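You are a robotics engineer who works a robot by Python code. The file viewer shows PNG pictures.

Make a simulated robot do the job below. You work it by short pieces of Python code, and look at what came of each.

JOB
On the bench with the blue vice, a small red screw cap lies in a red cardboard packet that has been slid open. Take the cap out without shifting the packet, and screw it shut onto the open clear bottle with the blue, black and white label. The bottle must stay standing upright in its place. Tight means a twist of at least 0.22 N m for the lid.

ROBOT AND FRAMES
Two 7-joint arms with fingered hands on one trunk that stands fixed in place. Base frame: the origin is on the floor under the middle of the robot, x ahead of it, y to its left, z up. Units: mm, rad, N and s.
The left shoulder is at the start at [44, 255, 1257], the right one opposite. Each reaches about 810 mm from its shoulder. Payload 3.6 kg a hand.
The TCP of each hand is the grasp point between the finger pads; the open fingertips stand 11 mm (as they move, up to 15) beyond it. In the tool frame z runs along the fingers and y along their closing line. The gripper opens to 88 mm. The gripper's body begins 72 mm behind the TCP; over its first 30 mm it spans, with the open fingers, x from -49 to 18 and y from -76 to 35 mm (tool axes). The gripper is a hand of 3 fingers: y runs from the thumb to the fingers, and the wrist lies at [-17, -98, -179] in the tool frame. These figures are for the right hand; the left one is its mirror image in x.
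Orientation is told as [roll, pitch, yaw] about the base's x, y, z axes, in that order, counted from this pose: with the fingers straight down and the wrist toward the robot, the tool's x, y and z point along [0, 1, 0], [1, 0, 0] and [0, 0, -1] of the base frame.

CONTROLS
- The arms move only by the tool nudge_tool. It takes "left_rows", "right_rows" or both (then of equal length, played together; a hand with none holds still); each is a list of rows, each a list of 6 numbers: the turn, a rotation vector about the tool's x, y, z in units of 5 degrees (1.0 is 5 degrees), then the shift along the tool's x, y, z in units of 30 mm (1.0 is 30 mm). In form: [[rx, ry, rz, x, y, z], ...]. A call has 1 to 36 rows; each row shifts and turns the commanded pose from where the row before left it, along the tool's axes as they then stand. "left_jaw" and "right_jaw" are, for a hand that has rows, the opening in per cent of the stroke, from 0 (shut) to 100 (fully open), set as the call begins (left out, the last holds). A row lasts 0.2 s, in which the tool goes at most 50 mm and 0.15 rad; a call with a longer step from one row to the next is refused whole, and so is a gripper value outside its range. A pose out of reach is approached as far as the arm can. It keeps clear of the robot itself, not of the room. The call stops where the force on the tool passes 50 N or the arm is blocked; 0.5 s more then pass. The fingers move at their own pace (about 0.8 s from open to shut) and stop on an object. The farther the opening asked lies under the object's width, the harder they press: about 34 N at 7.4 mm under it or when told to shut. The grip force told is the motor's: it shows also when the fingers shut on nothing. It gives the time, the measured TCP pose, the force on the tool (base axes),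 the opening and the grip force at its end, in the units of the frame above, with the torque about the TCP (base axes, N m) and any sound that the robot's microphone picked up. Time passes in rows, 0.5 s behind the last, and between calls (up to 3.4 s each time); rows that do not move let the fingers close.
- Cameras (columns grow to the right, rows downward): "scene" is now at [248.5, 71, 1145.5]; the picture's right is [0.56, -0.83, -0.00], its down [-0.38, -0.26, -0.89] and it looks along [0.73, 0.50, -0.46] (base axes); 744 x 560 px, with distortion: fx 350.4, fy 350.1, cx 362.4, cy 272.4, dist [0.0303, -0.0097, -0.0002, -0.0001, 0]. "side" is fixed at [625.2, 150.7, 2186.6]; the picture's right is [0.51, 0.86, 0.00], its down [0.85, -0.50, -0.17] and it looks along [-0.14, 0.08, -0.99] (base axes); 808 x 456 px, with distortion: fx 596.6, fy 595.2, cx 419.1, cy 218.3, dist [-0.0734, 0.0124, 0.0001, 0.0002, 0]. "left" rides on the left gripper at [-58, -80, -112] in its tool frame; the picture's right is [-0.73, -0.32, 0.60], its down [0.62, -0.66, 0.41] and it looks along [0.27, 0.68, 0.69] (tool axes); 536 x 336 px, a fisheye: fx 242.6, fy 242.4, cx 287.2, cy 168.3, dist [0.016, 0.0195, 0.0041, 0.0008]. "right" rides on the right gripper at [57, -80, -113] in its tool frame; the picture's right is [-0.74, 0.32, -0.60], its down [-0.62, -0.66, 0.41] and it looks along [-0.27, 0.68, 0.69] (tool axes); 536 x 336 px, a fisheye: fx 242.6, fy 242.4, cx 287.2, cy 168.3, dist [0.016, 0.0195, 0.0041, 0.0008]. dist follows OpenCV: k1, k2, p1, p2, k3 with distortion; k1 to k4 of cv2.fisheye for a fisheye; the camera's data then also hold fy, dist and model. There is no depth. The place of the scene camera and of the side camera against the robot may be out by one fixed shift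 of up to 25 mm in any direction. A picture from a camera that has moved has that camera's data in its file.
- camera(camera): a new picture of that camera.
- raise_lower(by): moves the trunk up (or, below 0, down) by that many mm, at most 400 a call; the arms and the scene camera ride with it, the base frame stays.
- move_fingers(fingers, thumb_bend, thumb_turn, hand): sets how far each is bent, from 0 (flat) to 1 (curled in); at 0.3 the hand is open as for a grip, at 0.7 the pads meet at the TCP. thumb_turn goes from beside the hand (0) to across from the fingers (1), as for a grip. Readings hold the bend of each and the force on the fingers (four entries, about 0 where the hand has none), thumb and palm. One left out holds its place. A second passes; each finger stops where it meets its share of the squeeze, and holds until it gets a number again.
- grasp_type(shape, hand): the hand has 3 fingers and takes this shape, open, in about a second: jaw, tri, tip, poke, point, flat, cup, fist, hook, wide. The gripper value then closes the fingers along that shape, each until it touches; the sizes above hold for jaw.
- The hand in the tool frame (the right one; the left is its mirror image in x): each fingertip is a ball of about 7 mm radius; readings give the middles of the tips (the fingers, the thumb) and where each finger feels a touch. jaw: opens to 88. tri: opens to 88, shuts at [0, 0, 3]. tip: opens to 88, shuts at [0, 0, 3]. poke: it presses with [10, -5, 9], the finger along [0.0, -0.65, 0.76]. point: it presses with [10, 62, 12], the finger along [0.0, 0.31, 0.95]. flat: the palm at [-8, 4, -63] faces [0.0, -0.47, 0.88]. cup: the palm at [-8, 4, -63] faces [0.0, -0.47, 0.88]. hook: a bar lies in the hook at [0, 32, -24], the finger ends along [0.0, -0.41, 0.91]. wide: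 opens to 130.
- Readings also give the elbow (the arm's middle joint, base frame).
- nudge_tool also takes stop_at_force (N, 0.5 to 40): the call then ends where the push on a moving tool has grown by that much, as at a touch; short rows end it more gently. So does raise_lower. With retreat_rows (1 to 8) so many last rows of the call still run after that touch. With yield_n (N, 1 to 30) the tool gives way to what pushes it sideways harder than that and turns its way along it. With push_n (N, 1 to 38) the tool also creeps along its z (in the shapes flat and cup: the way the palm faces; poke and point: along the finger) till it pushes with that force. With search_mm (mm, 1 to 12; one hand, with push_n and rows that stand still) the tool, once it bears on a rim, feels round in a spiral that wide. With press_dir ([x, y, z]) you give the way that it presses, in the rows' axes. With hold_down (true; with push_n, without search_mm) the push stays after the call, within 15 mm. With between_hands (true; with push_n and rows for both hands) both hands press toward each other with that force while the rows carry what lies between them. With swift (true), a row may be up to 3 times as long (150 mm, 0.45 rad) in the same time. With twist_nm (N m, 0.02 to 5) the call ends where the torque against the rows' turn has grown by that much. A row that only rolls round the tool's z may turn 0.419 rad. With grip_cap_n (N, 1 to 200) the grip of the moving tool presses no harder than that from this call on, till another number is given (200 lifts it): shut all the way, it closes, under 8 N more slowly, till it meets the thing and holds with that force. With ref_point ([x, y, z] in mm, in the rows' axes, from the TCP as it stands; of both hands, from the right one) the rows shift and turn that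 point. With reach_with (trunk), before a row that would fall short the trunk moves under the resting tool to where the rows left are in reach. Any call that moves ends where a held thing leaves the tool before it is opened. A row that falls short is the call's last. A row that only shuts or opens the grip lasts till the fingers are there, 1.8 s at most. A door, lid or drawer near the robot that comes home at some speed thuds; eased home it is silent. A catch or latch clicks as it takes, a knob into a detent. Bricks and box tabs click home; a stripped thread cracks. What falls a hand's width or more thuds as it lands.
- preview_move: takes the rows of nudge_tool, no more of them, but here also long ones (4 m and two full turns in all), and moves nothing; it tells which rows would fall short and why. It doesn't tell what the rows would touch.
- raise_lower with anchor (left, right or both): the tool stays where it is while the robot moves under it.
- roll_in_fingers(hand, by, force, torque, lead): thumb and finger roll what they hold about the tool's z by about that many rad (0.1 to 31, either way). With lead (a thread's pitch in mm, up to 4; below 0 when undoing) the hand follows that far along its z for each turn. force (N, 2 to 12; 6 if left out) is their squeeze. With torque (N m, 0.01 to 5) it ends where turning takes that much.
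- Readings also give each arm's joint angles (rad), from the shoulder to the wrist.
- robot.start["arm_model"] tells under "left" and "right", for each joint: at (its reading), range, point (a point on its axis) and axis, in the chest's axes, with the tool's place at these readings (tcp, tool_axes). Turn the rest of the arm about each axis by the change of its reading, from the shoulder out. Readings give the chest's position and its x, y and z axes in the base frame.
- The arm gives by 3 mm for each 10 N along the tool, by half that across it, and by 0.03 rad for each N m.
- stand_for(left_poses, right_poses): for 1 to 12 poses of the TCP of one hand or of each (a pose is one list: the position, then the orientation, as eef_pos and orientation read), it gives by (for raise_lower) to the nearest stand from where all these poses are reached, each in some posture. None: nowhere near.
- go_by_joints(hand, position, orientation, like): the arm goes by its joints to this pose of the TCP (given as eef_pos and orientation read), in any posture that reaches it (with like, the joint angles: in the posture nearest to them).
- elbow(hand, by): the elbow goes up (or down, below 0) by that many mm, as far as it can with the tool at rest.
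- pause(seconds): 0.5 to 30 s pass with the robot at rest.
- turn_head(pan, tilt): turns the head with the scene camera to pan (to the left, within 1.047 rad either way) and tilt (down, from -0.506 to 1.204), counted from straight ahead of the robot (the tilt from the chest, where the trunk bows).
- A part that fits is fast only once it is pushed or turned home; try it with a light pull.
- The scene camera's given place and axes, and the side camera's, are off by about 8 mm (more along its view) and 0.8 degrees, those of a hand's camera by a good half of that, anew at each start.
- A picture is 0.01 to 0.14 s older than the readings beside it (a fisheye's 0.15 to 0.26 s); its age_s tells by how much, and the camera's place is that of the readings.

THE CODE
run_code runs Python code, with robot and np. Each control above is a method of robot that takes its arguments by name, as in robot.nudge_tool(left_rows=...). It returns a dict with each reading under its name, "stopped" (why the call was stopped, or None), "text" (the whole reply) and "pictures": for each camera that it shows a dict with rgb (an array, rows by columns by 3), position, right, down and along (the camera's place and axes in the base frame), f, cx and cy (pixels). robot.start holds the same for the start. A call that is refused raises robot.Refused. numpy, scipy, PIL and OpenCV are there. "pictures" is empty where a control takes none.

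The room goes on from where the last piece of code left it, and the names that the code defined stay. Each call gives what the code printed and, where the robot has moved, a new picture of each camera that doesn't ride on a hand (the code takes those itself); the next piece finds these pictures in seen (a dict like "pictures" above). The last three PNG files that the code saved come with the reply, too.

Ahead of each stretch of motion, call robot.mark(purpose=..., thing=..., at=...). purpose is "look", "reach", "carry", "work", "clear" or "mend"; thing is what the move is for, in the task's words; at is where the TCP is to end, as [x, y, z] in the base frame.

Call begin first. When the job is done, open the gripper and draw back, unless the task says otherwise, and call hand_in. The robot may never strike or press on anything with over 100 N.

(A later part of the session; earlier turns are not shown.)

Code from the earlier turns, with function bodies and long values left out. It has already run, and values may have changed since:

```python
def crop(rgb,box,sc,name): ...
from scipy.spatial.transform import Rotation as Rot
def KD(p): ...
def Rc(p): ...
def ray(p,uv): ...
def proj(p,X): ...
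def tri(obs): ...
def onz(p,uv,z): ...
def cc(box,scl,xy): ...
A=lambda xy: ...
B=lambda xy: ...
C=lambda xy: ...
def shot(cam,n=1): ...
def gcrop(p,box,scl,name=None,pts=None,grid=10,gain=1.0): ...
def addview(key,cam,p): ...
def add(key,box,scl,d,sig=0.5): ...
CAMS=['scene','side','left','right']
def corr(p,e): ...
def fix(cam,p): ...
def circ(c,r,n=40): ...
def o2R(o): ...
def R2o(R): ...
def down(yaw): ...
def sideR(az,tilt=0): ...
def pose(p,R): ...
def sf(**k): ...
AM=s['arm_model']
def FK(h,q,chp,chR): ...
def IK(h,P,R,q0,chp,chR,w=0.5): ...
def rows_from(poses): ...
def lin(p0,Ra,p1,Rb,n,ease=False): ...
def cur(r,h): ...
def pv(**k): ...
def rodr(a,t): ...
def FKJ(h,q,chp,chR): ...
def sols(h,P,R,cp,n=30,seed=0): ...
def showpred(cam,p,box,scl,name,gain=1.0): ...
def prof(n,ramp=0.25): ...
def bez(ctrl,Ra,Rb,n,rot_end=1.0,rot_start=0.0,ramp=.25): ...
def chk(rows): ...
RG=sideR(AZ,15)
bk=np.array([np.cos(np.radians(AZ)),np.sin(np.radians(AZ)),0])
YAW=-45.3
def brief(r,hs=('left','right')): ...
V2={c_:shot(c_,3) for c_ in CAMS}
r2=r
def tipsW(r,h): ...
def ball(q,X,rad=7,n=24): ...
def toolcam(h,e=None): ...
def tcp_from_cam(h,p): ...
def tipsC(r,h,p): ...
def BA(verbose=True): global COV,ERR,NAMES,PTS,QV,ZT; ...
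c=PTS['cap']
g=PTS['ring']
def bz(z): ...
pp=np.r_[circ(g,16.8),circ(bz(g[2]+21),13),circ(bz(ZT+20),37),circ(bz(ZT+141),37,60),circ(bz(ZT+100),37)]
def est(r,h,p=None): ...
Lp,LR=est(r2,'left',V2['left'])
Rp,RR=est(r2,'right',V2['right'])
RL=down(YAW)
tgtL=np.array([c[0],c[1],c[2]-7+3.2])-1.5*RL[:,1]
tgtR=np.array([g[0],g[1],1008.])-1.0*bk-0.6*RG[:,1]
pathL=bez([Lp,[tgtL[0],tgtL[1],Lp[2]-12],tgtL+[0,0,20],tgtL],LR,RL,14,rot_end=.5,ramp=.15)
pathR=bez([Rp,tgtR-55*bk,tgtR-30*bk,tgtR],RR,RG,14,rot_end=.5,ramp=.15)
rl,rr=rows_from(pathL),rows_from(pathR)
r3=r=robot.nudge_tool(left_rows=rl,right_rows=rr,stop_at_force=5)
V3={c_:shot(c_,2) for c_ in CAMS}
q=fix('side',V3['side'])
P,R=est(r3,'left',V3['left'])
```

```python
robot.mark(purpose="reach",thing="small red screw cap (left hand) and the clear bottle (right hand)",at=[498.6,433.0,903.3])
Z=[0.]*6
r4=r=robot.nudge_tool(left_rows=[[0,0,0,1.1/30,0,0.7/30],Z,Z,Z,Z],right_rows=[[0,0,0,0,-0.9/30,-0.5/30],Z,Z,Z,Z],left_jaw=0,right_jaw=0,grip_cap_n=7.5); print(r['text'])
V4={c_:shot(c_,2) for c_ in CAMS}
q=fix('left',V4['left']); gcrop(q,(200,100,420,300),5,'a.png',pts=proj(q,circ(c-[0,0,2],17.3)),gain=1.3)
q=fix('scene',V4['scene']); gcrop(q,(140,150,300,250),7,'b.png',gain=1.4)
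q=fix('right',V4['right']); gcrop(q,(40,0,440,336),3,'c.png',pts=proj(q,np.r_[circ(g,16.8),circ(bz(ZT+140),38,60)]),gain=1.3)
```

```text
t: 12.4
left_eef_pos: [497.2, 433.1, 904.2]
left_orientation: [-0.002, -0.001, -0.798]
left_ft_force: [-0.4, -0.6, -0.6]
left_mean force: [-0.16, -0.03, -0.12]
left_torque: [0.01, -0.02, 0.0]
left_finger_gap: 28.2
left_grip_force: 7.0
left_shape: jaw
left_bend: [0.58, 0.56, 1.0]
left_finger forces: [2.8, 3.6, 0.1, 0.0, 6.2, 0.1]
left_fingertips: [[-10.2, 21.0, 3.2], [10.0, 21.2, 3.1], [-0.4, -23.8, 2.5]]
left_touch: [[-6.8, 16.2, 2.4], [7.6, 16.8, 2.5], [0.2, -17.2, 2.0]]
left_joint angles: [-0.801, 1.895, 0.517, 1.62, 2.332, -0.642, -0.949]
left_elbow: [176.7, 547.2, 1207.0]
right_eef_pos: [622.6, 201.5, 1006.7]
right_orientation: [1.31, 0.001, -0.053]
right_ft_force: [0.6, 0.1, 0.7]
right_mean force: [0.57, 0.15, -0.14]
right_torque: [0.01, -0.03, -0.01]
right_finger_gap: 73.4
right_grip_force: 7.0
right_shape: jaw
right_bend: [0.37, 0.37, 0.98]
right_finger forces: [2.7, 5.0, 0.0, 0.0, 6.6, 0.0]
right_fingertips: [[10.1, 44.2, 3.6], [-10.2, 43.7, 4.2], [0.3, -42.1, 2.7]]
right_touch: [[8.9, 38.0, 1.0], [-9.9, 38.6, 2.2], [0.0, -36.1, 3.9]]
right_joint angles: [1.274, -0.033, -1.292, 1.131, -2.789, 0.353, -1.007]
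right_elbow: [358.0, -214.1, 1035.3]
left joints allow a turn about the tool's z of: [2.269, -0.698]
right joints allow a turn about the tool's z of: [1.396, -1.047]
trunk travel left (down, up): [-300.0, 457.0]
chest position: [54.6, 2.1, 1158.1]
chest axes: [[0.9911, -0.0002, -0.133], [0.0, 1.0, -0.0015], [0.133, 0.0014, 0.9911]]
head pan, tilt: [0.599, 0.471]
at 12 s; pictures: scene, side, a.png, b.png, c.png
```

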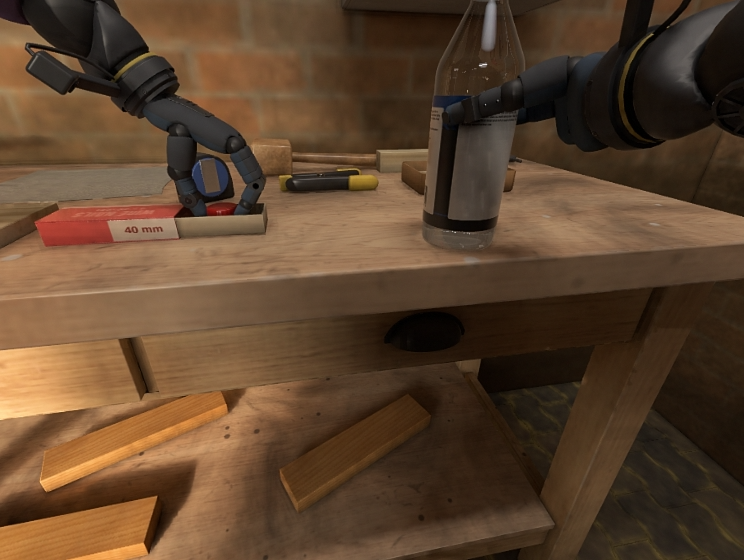

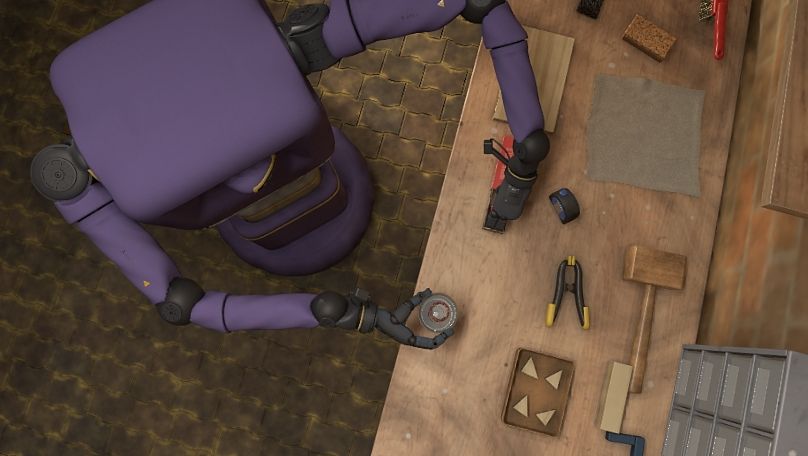

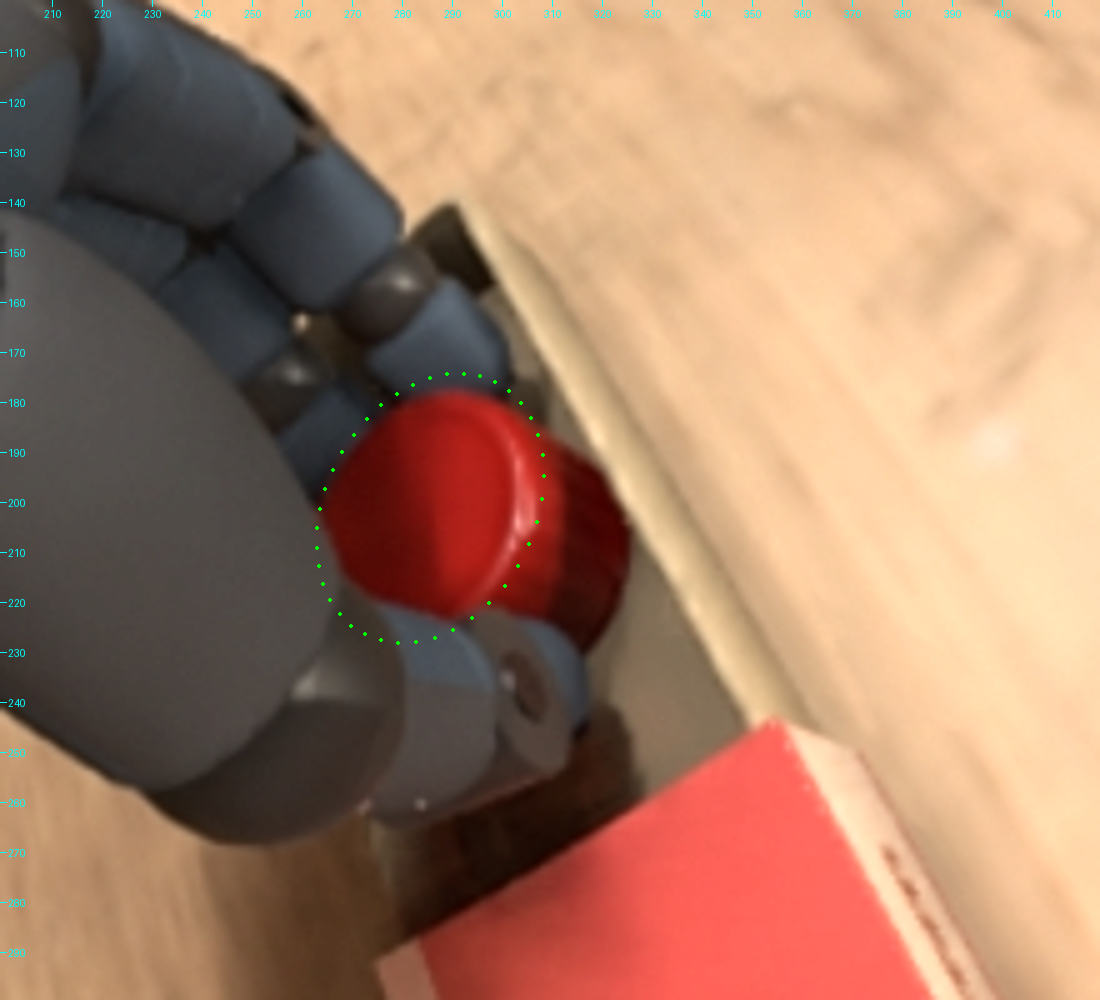

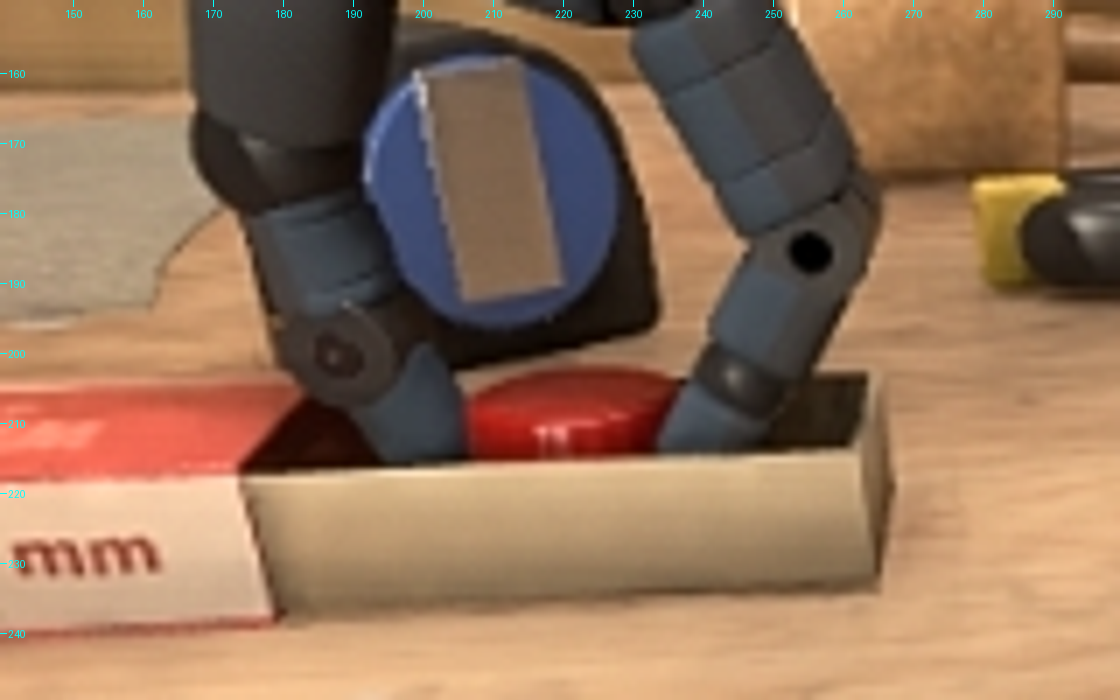

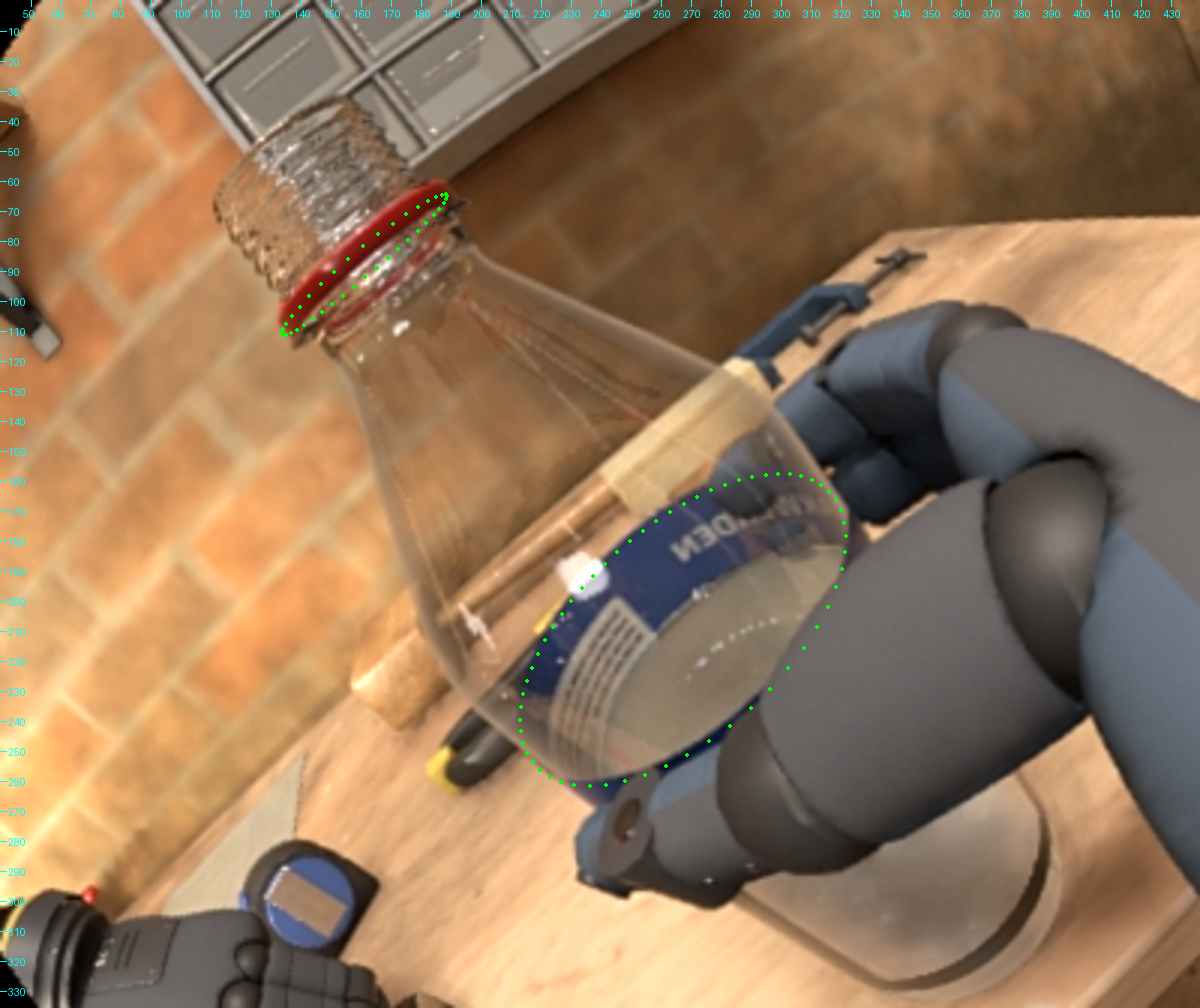

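```python
Lp,LR=est(r4,'left',V4['left']); print(Lp,R2o(LR))
ZM=g[2]+21.6
def carry(y0,n=24):
    hov=np.array([g[0],g[1],ZM+8+16.5])
    up=Lp+[0,0,30]
    p=[(Lp,LR),(Lp+[0,0,4],LR),(Lp+[0,0,14],LR)]
    b=bez([up,up+[0,0,170],[g[0]-40,g[1]+95,1235],hov+[0,0,45],hov],LR,down(y0),200,rot_end=.92,rot_start=.03,ramp=1e-6)
    k=np.arange(n); v=np.minimum(1,np.minimum(.7+.1*k,(n-k-.4)/6)); f=np.r_[0,np.cumsum(v)/v.sum()]
    return p+[b[int(round(x*200))] for x in f],hov
for y0 in [60,45,30]:
    path,hov=carry(y0,20); rl=rows_from(path); print(y0,chk(rl))
    p2=path+[(hov-[0,0,22],down(y0))]+lin(hov-[0,0,22],down(y0),hov-[0,0,24],down(-85),12)[1:]
    print(len(path),pv(left_rows=rows_from(p2)))
print(np.array([p for p,R in path]).round(0))
```

```text
[497.726 434.002 903.425] [-0.002 -0.001 -0.798]
60 max rot 0.135 max step 27.9 n 23
24 left hand would fall short: row 17, 18, 19, 20, 21, 22, 23, 24, 25, 26, 27, 28, 35, 36 (row 17: joint 2 at its end (1 is at the shoulder); short by 7.0 mm and 0.035 rad; another posture of the arm reaches the last pose; with reach_with the robot looks for a place from which the rows are in reach)
left fingertips at the last pose, as now bent (base frame): [[617.0, 180.0, 1121.0], [637.0, 182.0, 1121.0], [623.0, 225.0, 1122.0]]
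45 max rot 0.116 max step 27.9 n 23
24 left hand would fall short: row 18, 19, 20, 21, 22, 23, 24, 25, 26, 27, 35, 36 (row 18: joint 2 at its end (1 is at the shoulder); short by 17.0 mm and 0.07 rad; another posture of the arm reaches the last pose; with reach_with the robot looks for a place from which the rows are in reach)
left fingertips at the last pose, as now bent (base frame): [[618.0, 180.0, 1121.0], [638.0, 182.0, 1121.0], [624.0, 225.0, 1122.0]]
30 max rot 0.097 max step 27.9 n 23
24 left hand would fall short: row 19, 20, 21, 22, 23, 24, 25, 26, 35, 36 (row 19: joint 2 at its end (1 is at the shoulder); short by 19.0 mm and 0.07 rad; another posture of the arm reaches the last pose; with reach_with the robot looks for a place from which the rows are in reach)
left fingertips at the last pose, as now bent (base frame): [[618.0, 180.0, 1121.0], [638.0, 182.0, 1121.0], [624.0, 225.0, 1122.0]]
[[ 498.  434.  903.]
 [ 498.  434.  907.]
 [ 498.  434.  917.]
 [ 498.  434.  933.]
 [ 498.  433.  951.]
 [ 499.  431.  972.]
 [ 502.  427.  995.]
 [ 506.  421. 1020.]
 [ 511.  412. 1043.]
 [ 517.  402. 1066.]
 [ 525.  389. 1089.]
 [ 533.  375. 1109.]
 [ 542.  359. 1128.]
 [ 552.  342. 1145.]
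 [ 562.  324. 1159.]
 [ 573.  304. 1171.]
 [ 584.  282. 1180.]
 [ 596.  260. 1184.]
 [ 608.  237. 1183.]
 [ 615.  221. 1177.]
 [ 620.  210. 1168.]
 [ 623.  204. 1157.]
 [ 624.  203. 1150.]
 [ 624.  203. 1148.]]
at 12 s; pictures: scene, side
```

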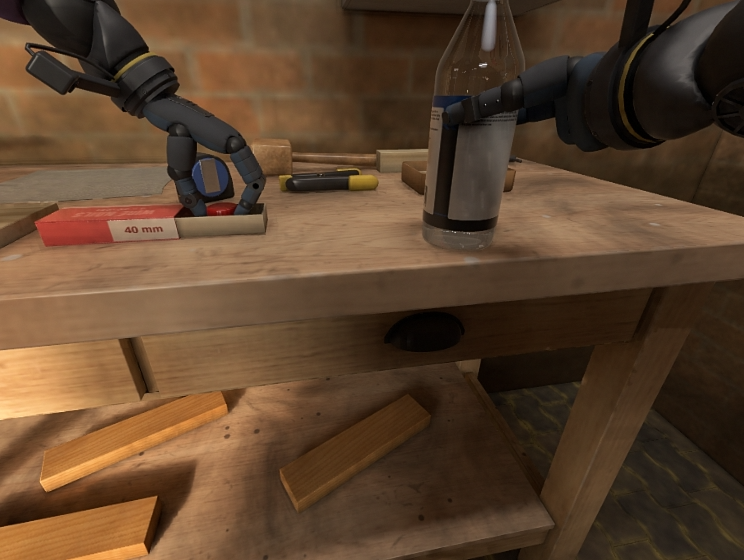

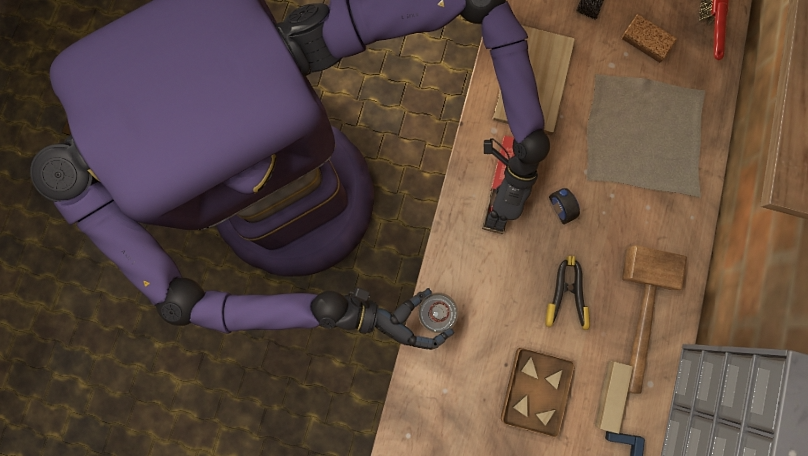

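```python
chp=np.array(r['chest position']); chR=np.array(r['chest axes']).T
qn=np.array(r['left_joint angles'])
def track(h,q,P,R,it=30):
    rg=np.array(AM[h]['range']); q=q.copy()
    for i in range(it):
        p,r_,pts,J=FKJ(h,q,chp,chR); e=np.r_[P-p,200*Rot.from_matrix(R@r_.T).as_rotvec()]
        dq=J.T@np.linalg.solve(J@J.T+25*np.eye(6),e); dq*=min(1,.2/max(1e-9,np.abs(dq).max())); q=np.clip(q+dq,rg[:,0],rg[:,1])
    return q,np.linalg.norm(e)
for y in [45,30,0,-30,-60,-85]:
    print(y)
    for m,q,el in sols('left',np.array([g[0],g[1],1130]),down(y),chp,n=10)[:2]: print('     ',round(m,2),q.round(2),el.round(0))
for lift in [60,150]:
  q0,e=track('left',qn,Lp+[0,0,lift],LR); print('lift',lift,q0.round(2),e)
  for y,P in [(30,[g[0],g[1],1175]),(30,[g[0]-30,g[1]+60,1175]),(0,[g[0],g[1],1175])]:
    so=[x for x in sols('left',np.array(P),down(y),chp,n=10) if x[1][5]<0 and x[1][0]>0]
    q1=so[0][1]; print(' target',y,P,q1.round(2),so[0][0])
    for u in np.linspace(0,1,9):
        p,R,pts,J=FKJ('left',q0+(q1-q0)*u,chp,chR); print('      ',p.round(0),R[:,2].round(2),'elbow',pts[3].round(0))
```

```text
45
      0.42 [ 2.24  0.38 -1.95  1.34 -1.69  1.59 -1.5 ] [ 334.  346. 1302.]
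      0.39 [ 2.22  0.39 -1.92  1.34  1.42 -1.61  1.64] [ 336.  348. 1297.]
30
      0.51 [ 2.21  0.48 -1.87  1.43 -1.76  1.49 -1.71] [ 328.  375. 1290.]
      0.48 [ 2.17  0.49 -1.81  1.43  1.34 -1.53  1.42] [ 332.  377. 1282.]
0
      0.75 [ 2.14  0.63 -1.75  1.49 -1.72  1.26 -2.24] [ 317.  415. 1267.]
      0.72 [ 2.11  0.63 -1.71  1.49  1.4  -1.28  0.9 ] [ 319.  416. 1261.]
-30
      0.86 [ 2.1   0.68 -1.71  1.38  1.73 -1.1   0.2 ] [ 314.  428. 1253.]
      0.19 [ 1.41  0.33 -0.41  1.38  0.84 -1.81 -0.  ] [ 366.  345. 1097.]
-60
      0.49 [ 2.16  0.58 -1.91  1.11 -0.84  1.13  2.51] [ 323.  403. 1269.]
      0.11 [ 1.48  0.24 -0.26  1.11  0.97 -1.9  -0.58] [ 375.  321. 1116.]
-85
      0.52 [ 2.05  0.41 -1.82  0.72 -0.69  1.49  1.97] [ 353.  354. 1251.]
      0.2 [ 2.17 -0.2   2.19  0.71  1.52  1.78  1.36] [ 357.  216. 1280.]
lift 60 [-0.62  1.88  0.49  1.63  2.28 -0.78 -0.85] 5.153707635311496e-13
 target 30 [np.float64(623.5641478317372), np.float64(202.7193756413155), 1175] [ 2.26  0.45 -1.82  1.34  1.42 -1.56  1.34] 0.4511739138626367
       [498. 434. 963.] [-0. -0. -1.] elbow [ 164.  548. 1219.]
       [466. 493. 963.] [-0.08 -0.14 -0.99] elbow [ 116.  563. 1189.]
       [453. 496. 939.] [-0.14 -0.35 -0.93] elbow [ 100.  567. 1139.]
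       [470. 452. 917.] [-0.2  -0.54 -0.82] elbow [ 123.  557. 1090.]
       [506. 378. 919.] [-0.3  -0.62 -0.73] elbow [ 178.  535. 1064.]
       [545. 298. 948.] [-0.39 -0.58 -0.71] elbow [ 246.  502. 1075.]
       [577. 234. 999.] [-0.41 -0.45 -0.79] elbow [ 305.  462. 1127.]
       [ 604.  201. 1071.] [-0.28 -0.25 -0.92] elbow [ 335.  415. 1210.]
       [ 624.  203. 1175.] [ 0.  0. -1.] elbow [ 324.  366. 1305.]
 target 30 [np.float64(593.5641478317372), np.float64(262.71937564131554), 1175] [ 2.3   0.66 -1.82  1.53  1.4  -1.57  1.32] 0.4357170809314339
       [498. 434. 963.] [-0. -0. -1.] elbow [ 164.  548. 1219.]
       [467. 485. 969.] [-0.08 -0.12 -0.99] elbow [ 119.  562. 1197.]
       [451. 489. 955.] [-0.14 -0.3  -0.94] elbow [ 101.  567. 1155.]
       [462. 454. 941.] [-0.21 -0.46 -0.86] elbow [ 116.  562. 1113.]
       [490. 395. 945.] [-0.29 -0.54 -0.79] elbow [ 160.  548. 1088.]
       [523. 331. 971.] [-0.36 -0.51 -0.78] elbow [ 218.  525. 1096.]
       [ 553.  280. 1017.] [-0.36 -0.4  -0.84] elbow [ 271.  496. 1139.]
       [ 577.  255. 1082.] [-0.24 -0.23 -0.94] elbow [ 301.  461. 1212.]
       [ 594.  263. 1175.] [ 0.  0. -1.] elbow [ 294.  424. 1299.]
 target 0 [np.float64(623.5641478317372), np.float64(202.7193756413155), 1175] [ 2.19  0.59 -1.69  1.4   1.47 -1.34  0.83] 0.6665371424892192
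       [498. 434. 963.] [-0. -0. -1.] elbow [ 164.  548. 1219.]
       [474. 491. 970.] [-0.03 -0.1  -0.99] elbow [ 118.  562. 1194.]
       [465. 501. 955.] [-0.05 -0.26 -0.96] elbow [ 100.  567. 1150.]
       [481. 469. 939.] [-0.09 -0.42 -0.9 ] elbow [ 117.  561. 1105.]
       [516. 406. 942.] [-0.15 -0.52 -0.84] elbow [ 162.  544. 1078.]
       [556. 332. 971.] [-0.22 -0.51 -0.83] elbow [ 223.  519. 1082.]
       [ 587.  264. 1021.] [-0.25 -0.41 -0.88] elbow [ 280.  486. 1123.]
       [ 610.  219. 1088.] [-0.18 -0.23 -0.96] elbow [ 316.  448. 1194.]
       [ 624.  203. 1175.] [ 0.  0. -1.] elbow [ 316.  406. 1282.]
lift 150 [-0.41  1.91  0.51  1.6   2.28 -0.99 -0.74] 1.383777885716601e-13
 target 30 [np.float64(623.5641478317372), np.float64(202.7193756413155), 1175] [ 2.26  0.45 -1.82  1.34  1.42 -1.56  1.34] 0.4511739138626367
       [ 498.  434. 1053.] [-0. -0. -1.] elbow [ 154.  544. 1244.]
       [ 466.  494. 1038.] [-0.08 -0.16 -0.98] elbow [ 111.  562. 1204.]
       [ 456.  501. 1001.] [-0.13 -0.37 -0.92] elbow [ 102.  567. 1150.]
       [475. 460. 970.] [-0.21 -0.54 -0.81] elbow [ 129.  558. 1102.]
       [511. 389. 962.] [-0.3  -0.61 -0.73] elbow [ 184.  537. 1078.]
       [548. 310. 982.] [-0.39 -0.58 -0.72] elbow [ 249.  504. 1090.]
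       [ 579.  244. 1023.] [-0.39 -0.45 -0.8 ] elbow [ 305.  463. 1140.]
       [ 604.  207. 1084.] [-0.27 -0.25 -0.93] elbow [ 333.  416. 1217.]
       [ 624.  203. 1175.] [ 0.  0. -1.] elbow [ 324.  366. 1305.]
 target 30 [np.float64(593.5641478317372), np.float64(262.71937564131554), 1175] [ 2.3   0.66 -1.82  1.53  1.4  -1.57  1.32] 0.4357170809314339
       [ 498.  434. 1053.] [-0. -0. -1.] elbow [ 154.  544. 1244.]
       [ 465.  487. 1044.] [-0.08 -0.13 -0.99] elbow [ 112.  561. 1212.]
       [ 452.  495. 1017.] [-0.14 -0.31 -0.94] elbow [ 100.  567. 1166.]
       [463. 463. 992.] [-0.21 -0.46 -0.86] elbow [ 119.  563. 1124.]
       [492. 407. 986.] [-0.29 -0.53 -0.8 ] elbow [ 164.  549. 1101.]
       [ 525.  343. 1003.] [-0.35 -0.51 -0.79] elbow [ 220.  527. 1109.]
       [ 553.  290. 1040.] [-0.34 -0.4  -0.85] elbow [ 270.  497. 1150.]
       [ 577.  261. 1095.] [-0.23 -0.23 -0.95] elbow [ 299.  462. 1218.]
       [ 594.  263. 1175.] [ 0.  0. -1.] elbow [ 294.  424. 1299.]
 target 0 [np.float64(623.5641478317372), np.float64(202.7193756413155), 1175] [ 2.19  0.59 -1.69  1.4   1.47 -1.34  0.83] 0.6665371424892192
       [ 498.  434. 1053.] [-0. -0. -1.] elbow [ 154.  544. 1244.]
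       [ 473.  492. 1045.] [-0.03 -0.12 -0.99] elbow [ 112.  561. 1210.]
       [ 465.  505. 1018.] [-0.05 -0.28 -0.96] elbow [ 100.  567. 1162.]
       [483. 476. 992.] [-0.09 -0.43 -0.9 ] elbow [ 121.  562. 1116.]
       [519. 416. 985.] [-0.16 -0.52 -0.84] elbow [ 167.  546. 1091.]
       [ 557.  342. 1004.] [-0.22 -0.5  -0.83] elbow [ 226.  521. 1096.]
       [ 587.  273. 1044.] [-0.24 -0.4  -0.88] elbow [ 280.  488. 1134.]
       [ 609.  224. 1100.] [-0.17 -0.23 -0.96] elbow [ 314.  449. 1200.]
       [ 624.  203. 1175.] [ 0.  0. -1.] elbow [ 316.  406. 1282.]
at 12 s; pictures: none, as the robot has not moved
```

```python
def selfmotion(h,P,R,q,n=60,step=.08):
    out=[q]; rg=np.array(AM[h]['range'])
    for sgn in(1,-1):
        qq=q.copy(); prev=None
        for i in range(n):
            J=FKJ(h,qq,chp,chR)[3]; v=np.linalg.svd(J)[2][-1]
            if prev is None: v=v*sgn*np.sign(v[2])
            elif v@prev<0: v=-v
            prev=v; qq,e=track(h,qq+step*v,P,R,4)
            if e>.5 or min((qq-rg[:,0]).min(),(rg[:,1]-qq).min())<.04: break
            out.append(qq)
    return out
res=[]
for lift in [70,120]:
  q0,e=track('left',qn,Lp+[0,0,lift],LR)
  for P in [(540,370,1150),(560,330,1175),(580,290,1185),(600,250,1190)]:
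    for y in [-30,0,20]:
        qs,e=track('left',np.array([1.7,.7,-1.0,1.5,1.1,-1.6,.4]),np.array(P,float),down(y),60)
        best=None
        for q1 in selfmotion('left',np.array(P,float),down(y),qs,n=30,step=.12):
            T=[FKJ('left',q0+(q1-q0)*u,chp,chR) for u in np.linspace(0,1,17)]
            ps=np.array([t[0] for t in T]); ln=np.linalg.norm(np.diff(ps,axis=0),axis=1).sum(); tilt=np.degrees(np.arccos(min(-t[1][2,2] for t in T)))
            dip=ps[0,2]-ps[:,2].min()
            cl=min(np.hypot(np.linalg.norm(p[:2]-g[:2]),max(0,p[2]-ZM)) for p in ps)
            sc_=ln-np.linalg.norm(ps[-1]-ps[0])+2*tilt+2*dip
            if best is None or sc_<best[0]: best=(round(sc_),lift,P,y,q1.round(2),round(ln),round(np.linalg.norm(ps[-1]-ps[0])),round(tilt),round(dip),round(cl))
        res.append(best); print(best)
```

```text
(125, 70, (540, 370, 1150), -30, array([ 1.53,  1.02, -0.73,  1.58,  1.49, -1.62, -0.03]), 297, 193, 10, 0, 189)
(130, 70, (540, 370, 1150), 0, array([ 1.55,  1.03, -0.78,  1.75,  1.21, -1.7 ,  0.54]), 298, 193, 12, 0, 189)
(162, 70, (540, 370, 1150), 20, array([ 1.71,  1.03, -1.01,  1.79,  1.12, -1.79,  0.93]), 318, 193, 18, 0, 189)
(150, 70, (560, 330, 1175), -30, array([ 1.67,  0.91, -0.84,  1.51,  1.47, -1.63,  0.03]), 357, 235, 14, 0, 151)
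(158, 70, (560, 330, 1175), 0, array([ 1.76,  0.93, -0.98,  1.67,  1.24, -1.69,  0.62]), 360, 235, 16, 0, 151)
(192, 70, (560, 330, 1175), 20, array([ 1.85,  0.89, -1.13,  1.69,  1.13, -1.81,  0.98]), 383, 235, 22, 0, 151)
(179, 70, (580, 290, 1185), -30, array([ 1.82,  0.83, -1.04,  1.44,  1.51, -1.54,  0.09]), 411, 269, 18, 0, 115)
(190, 70, (580, 290, 1185), 0, array([ 1.85,  0.82, -1.1 ,  1.59,  1.24, -1.66,  0.67]), 418, 269, 20, 0, 115)
(236, 70, (580, 290, 1185), 20, array([ 1.94,  0.77, -1.24,  1.6 ,  1.15, -1.78,  1.03]), 443, 269, 26, 4, 112)
(213, 70, (600, 250, 1190), -30, array([ 1.84,  0.71, -1.07,  1.36,  1.47, -1.53,  0.13]), 472, 302, 21, 0, 78)
(236, 70, (600, 250, 1190), 0, array([ 1.93,  0.71, -1.22,  1.49,  1.25, -1.62,  0.72]), 480, 302, 25, 5, 73)
(304, 70, (600, 250, 1190), 20, array([ 2.01,  0.65, -1.35,  1.49,  1.18, -1.74,  1.08]), 506, 302, 31, 19, 68)
(153, 120, (540, 370, 1150), -30, array([ 1.64,  1.07, -0.9 ,  1.58,  1.56, -1.54, -0.03]), 279, 148, 11, 0, 189)
(162, 120, (540, 370, 1150), 0, array([ 1.61,  1.06, -0.87,  1.75,  1.24, -1.66,  0.56]), 286, 148, 12, 0, 189)
(215, 120, (540, 370, 1150), 20, array([ 1.71,  1.03, -1.01,  1.79,  1.12, -1.79,  0.93]), 311, 148, 18, 8, 189)
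(177, 120, (560, 330, 1175), -30, array([ 1.72,  0.93, -0.93,  1.51,  1.51, -1.58,  0.04]), 342, 194, 15, 0, 151)
(193, 120, (560, 330, 1175), 0, array([ 1.81,  0.95, -1.07,  1.67,  1.27, -1.65,  0.63]), 349, 194, 17, 2, 151)
(258, 120, (560, 330, 1175), 20, array([ 1.91,  0.91, -1.21,  1.69,  1.17, -1.77,  1.  ]), 375, 194, 22, 16, 151)
(208, 120, (580, 290, 1185), -30, array([ 1.82,  0.83, -1.04,  1.44,  1.51, -1.54,  0.09]), 400, 232, 18, 2, 115)
(248, 120, (580, 290, 1185), 0, array([ 1.91,  0.83, -1.19,  1.59,  1.28, -1.62,  0.69]), 409, 232, 21, 14, 115)
(315, 120, (580, 290, 1185), 20, array([ 2.  ,  0.78, -1.32,  1.6 ,  1.2 , -1.74,  1.05]), 435, 232, 27, 29, 112)
(268, 120, (600, 250, 1190), -30, array([ 1.89,  0.73, -1.16,  1.36,  1.52, -1.49,  0.13]), 461, 268, 22, 16, 79)
(310, 120, (600, 250, 1190), 0, array([ 1.98,  0.72, -1.3 ,  1.49,  1.3 , -1.57,  0.74]), 470, 268, 25, 29, 74)
(378, 120, (600, 250, 1190), 20, array([ 2.01,  0.65, -1.35,  1.49,  1.18, -1.74,  1.08]), 498, 268, 30, 44, 71)
at 12 s; pictures: none, as the robot has not moved
```

```python
robot.mark(purpose="carry",thing="small red screw cap",at=[498,434,975])
dz=[3,8,14,18,17,12]
r5=r=robot.nudge_tool(left_rows=[[0,0,0,0,0,-d/30] for d in dz],right_rows=[Z]*len(dz),grip_cap_n=20); brief(r)
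V5={c_:shot(c_,2) for c_ in CAMS}
gcrop(V5['left'],(200,100,420,300),5,'a.png',gain=1.3)
gcrop(V5['scene'],(130,90,310,250),6,'b.png',gain=1.4)
```

```text
t 14.1 stopped None
left [498.0, 432.8, 976.3] [-0.004, -0.001, -0.798] F [0.1, -1.2, 0.2] T [0.0, 0.01, 0.0] gap 25.0 grip 20.4
   tips [[-9.3, 19.1, 3.2], [9.4, 20.0, 2.9], [0.3, -22.3, 2.0]] ff [8.0, 10.7, 0.0, 0.0, 18.0, 0.1] q [-0.571, 1.871, 0.494, 1.651, 2.251, -0.819, -0.805]
right [622.7, 201.9, 1006.5] [1.31, -0.001, -0.053] F [0.8, 0.2, -0.1] T [-0.01, -0.06, -0.02] gap 70.0 grip 19.9
   tips [[10.0, 41.7, 3.5], [-9.6, 41.7, 4.8], [-0.5, -40.7, 4.0]] ff [7.1, 12.9, 0.0, 0.0, 18.9, 0.0] q [1.272, -0.035, -1.292, 1.129, -2.791, 0.351, -1.007]
left joints allow a turn about the tool's z of: [2.443, -0.524]
right joints allow a turn about the tool's z of: [1.396, -1.047]
left_touch: [[-6.4, 15.5, 2.7], [8.3, 14.2, 3.2], [-1.4, -17.8, 1.3]]
right_touch: [[8.9, 37.7, 1.0], [-10.8, 37.9, 1.9], [0.0, -35.5, 4.2]]
at 14 s; pictures: scene, side, a.png, b.png
```

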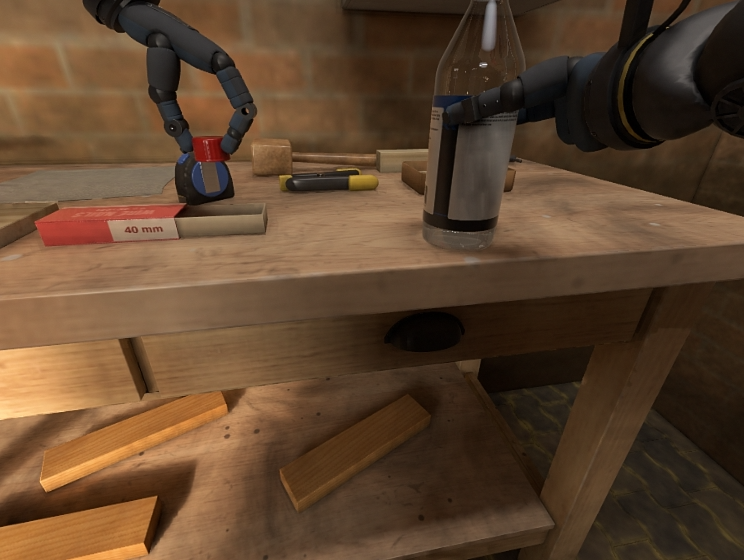

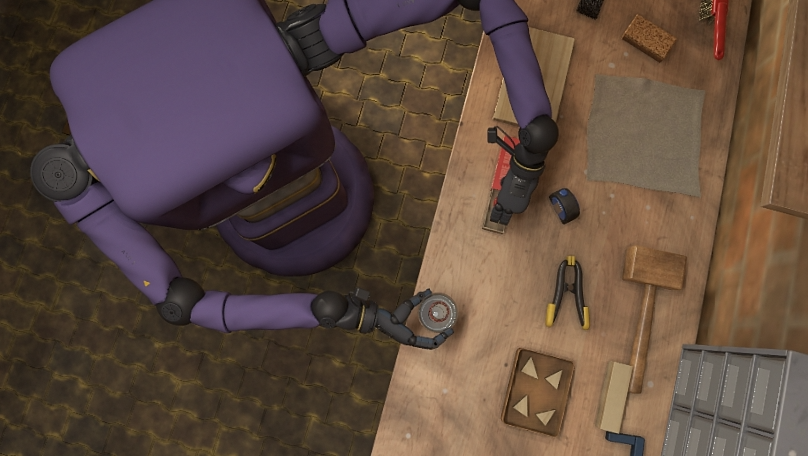

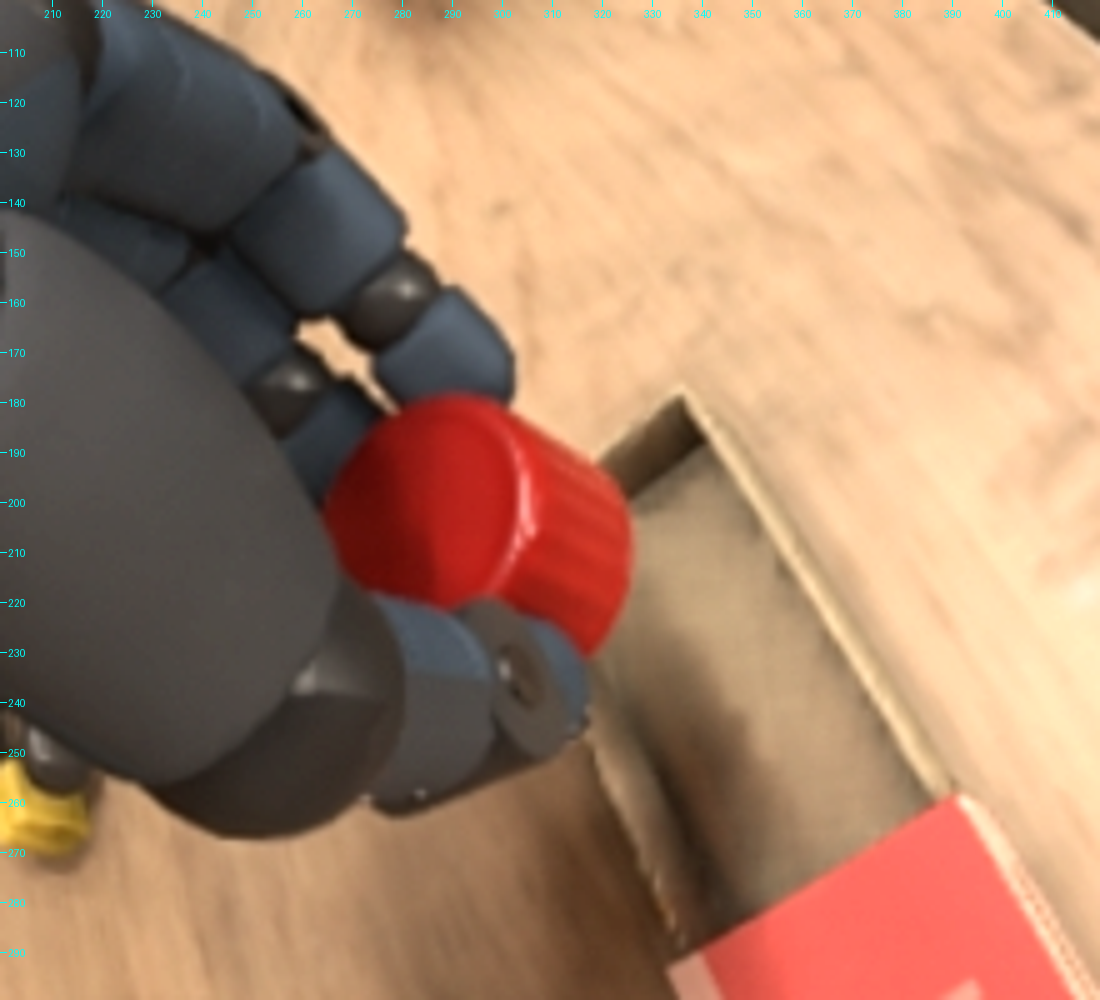

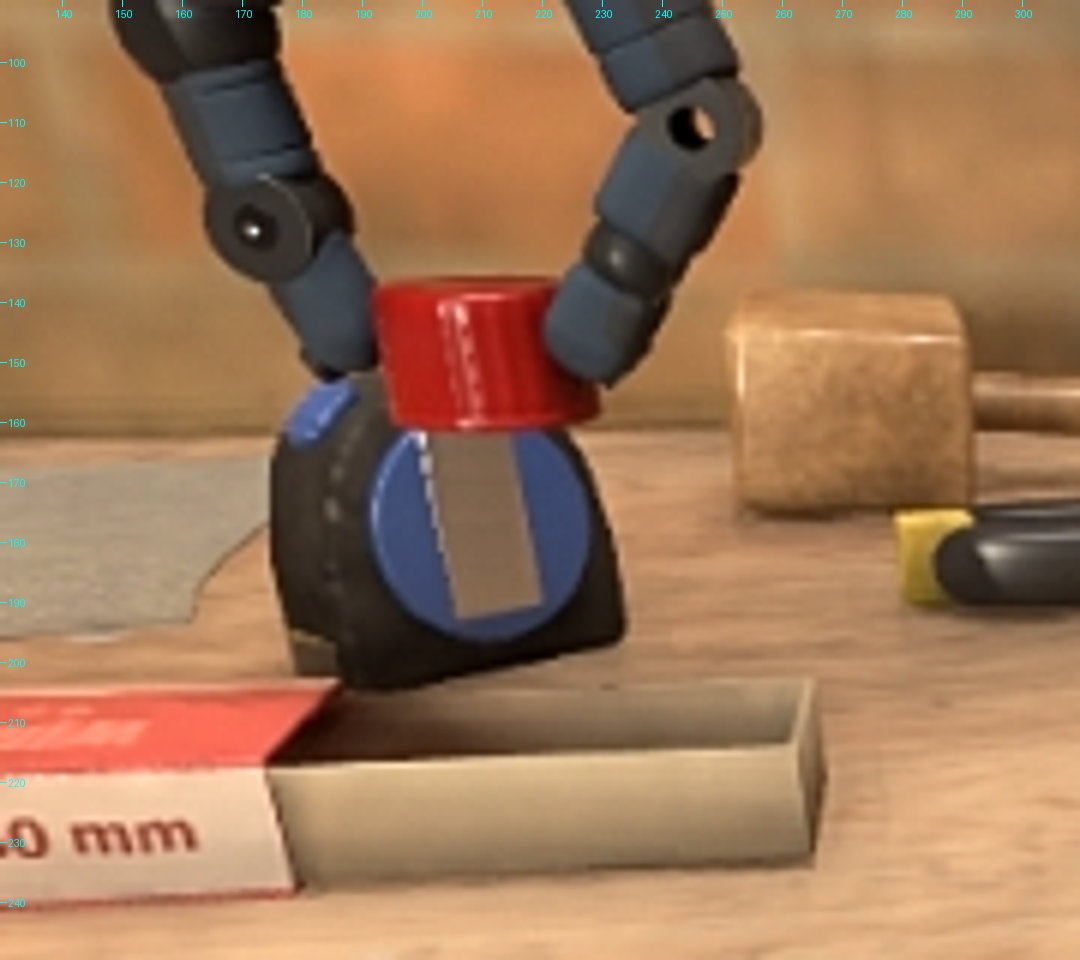

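```python
robot.mark(purpose="carry",thing="small red screw cap",at=[560,330,1175])
try:
    r6=r=robot.go_by_joints(hand='left',position=[560,330,1175],orientation=[0,0,0],like=[1.76,0.93,-0.98,1.67,1.24,-1.69,0.62]); brief(r); print(r['chest position'],r['left_elbow'])
except robot.Refused as e: print('REF',e)
V6={c_:shot(c_,2) for c_ in ['left','right']}
showpred('left',V6['left'],(150,0,536,336),3,'a.png')
q=fix('right',V6['right']); gcrop(q,(0,0,400,336),3,'c.png',pts=proj(q,np.r_[circ(g,16.8),circ(bz(ZT+140),38,60)]),gain=1.3)
```

```text
REF it found no way there; nothing moved
at 14 s; pictures: scene, side, a.png, c.png
```

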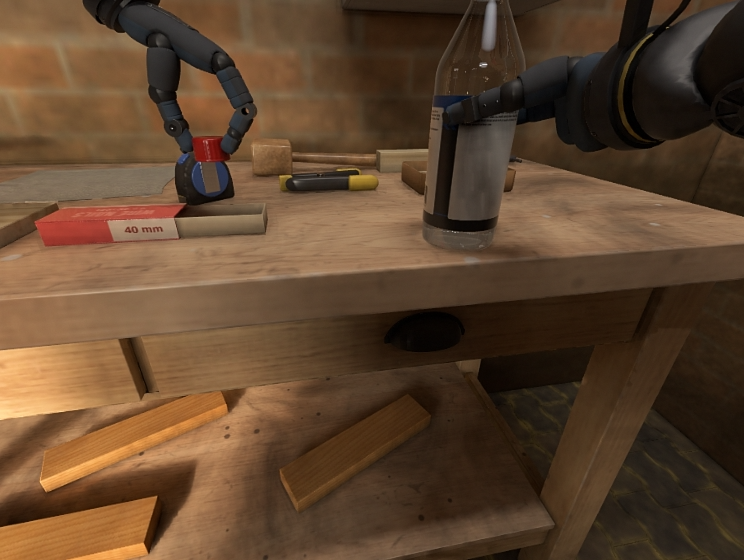

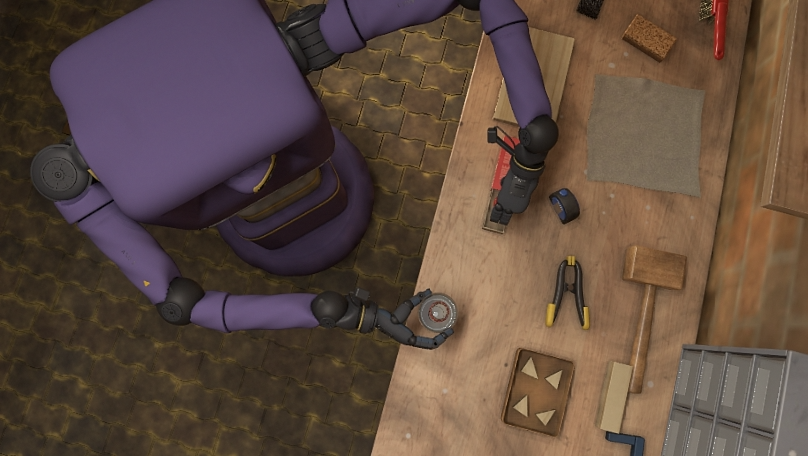

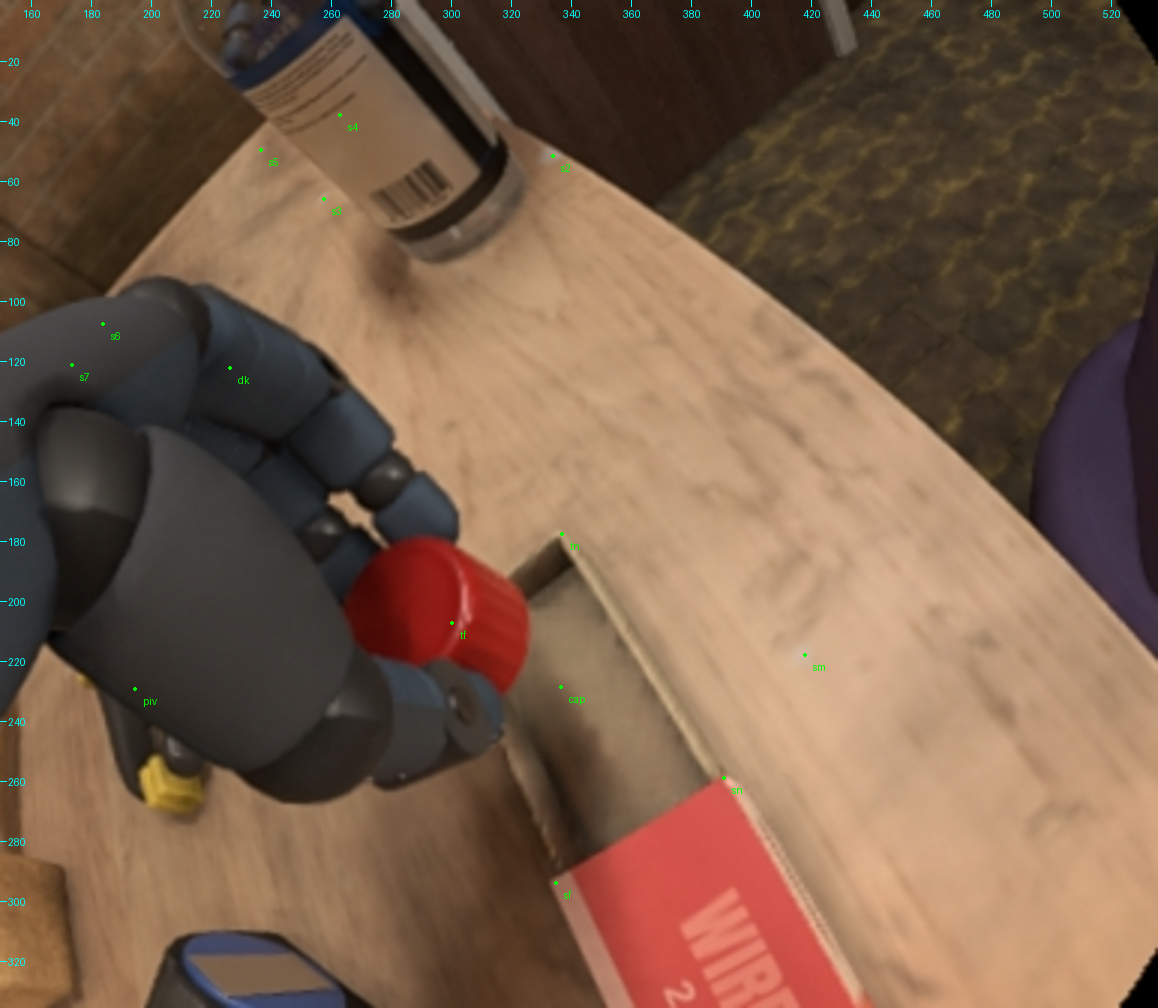

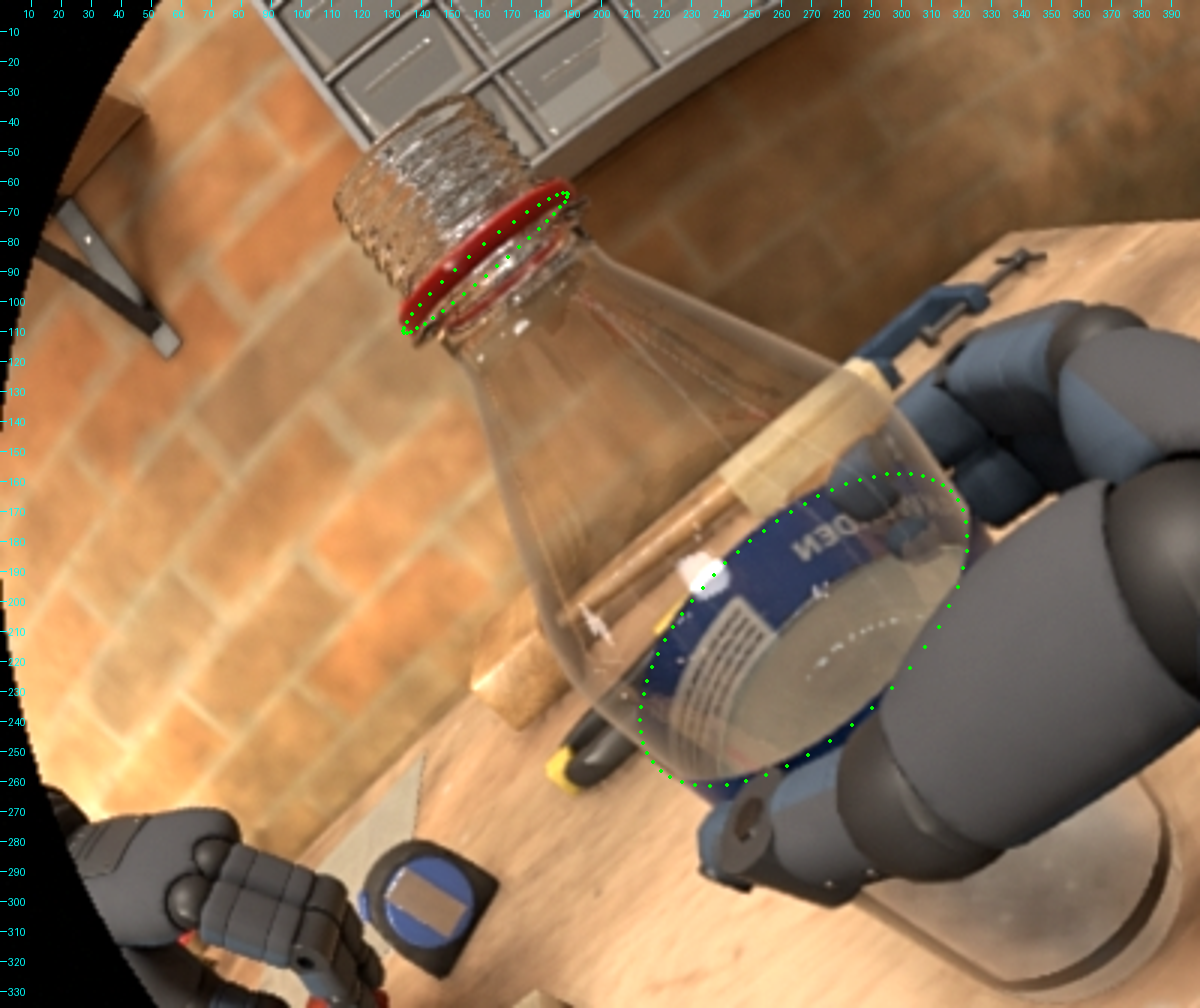

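```python
done=False
for P,y,like in [((540,370,1150),0,[1.55,1.03,-0.78,1.75,1.21,-1.7,0.54]),((540,370,1150),-30,[1.53,1.02,-0.73,1.58,1.49,-1.62,-0.03])]:
    robot.mark(purpose="carry",thing="small red screw cap",at=list(P))
    try:
        r6=r=robot.go_by_joints(hand='left',position=list(P),orientation=[0,0,float(np.radians(y))],like=like); brief(r); print(r['chest position'],r['left_elbow']); done=True; break
    except robot.Refused as e: print('REF',e)
if done:
    V6={c_:shot(c_,2) for c_ in ['left','right']}
    showpred('left',V6['left'],(150,0,536,336),3,'a.png')
```

```text
REF it found no way there; nothing moved
t 19.6 stopped None
left [540.8, 370.1, 1150.2] [-0.004, 0.002, -0.523] F [-0.9, -0.1, -0.2] T [0.02, 0.01, 0.01] gap 23.9 grip 20.1
   tips [[-9.9, 19.6, 3.0], [9.4, 20.0, 2.9], [1.5, -22.0, 1.9]] ff [7.6, 13.1, 0.1, 0.1, 19.4, 0.1] q [1.655, 1.073, -0.906, 1.583, 1.569, -1.55, -0.023]
right [622.6, 201.8, 1006.6] [1.31, 0.001, -0.053] F [0.4, -0.5, -0.8] T [0.01, -0.04, -0.02] gap 69.4 grip 19.3
   tips [[10.0, 41.7, 3.5], [-9.6, 41.7, 4.8], [-0.5, -40.7, 4.0]] ff [7.2, 12.5, 0.0, 0.0, 18.6, 0.0] q [1.283, -0.031, -1.302, 1.136, -2.798, 0.354, -0.986]
left_touch: [[-7.2, 14.9, 3.2], [8.0, 15.4, 2.6], [0.6, -16.9, 1.7]]
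right_touch: [[9.1, 38.1, 1.4], [-10.4, 38.4, 2.5], [-0.5, -35.9, 2.4]]
[54.1, 1.1, 1157.5] [238.9, 517.5, 1163.5]
at 20 s; pictures: scene, side, a.png
```

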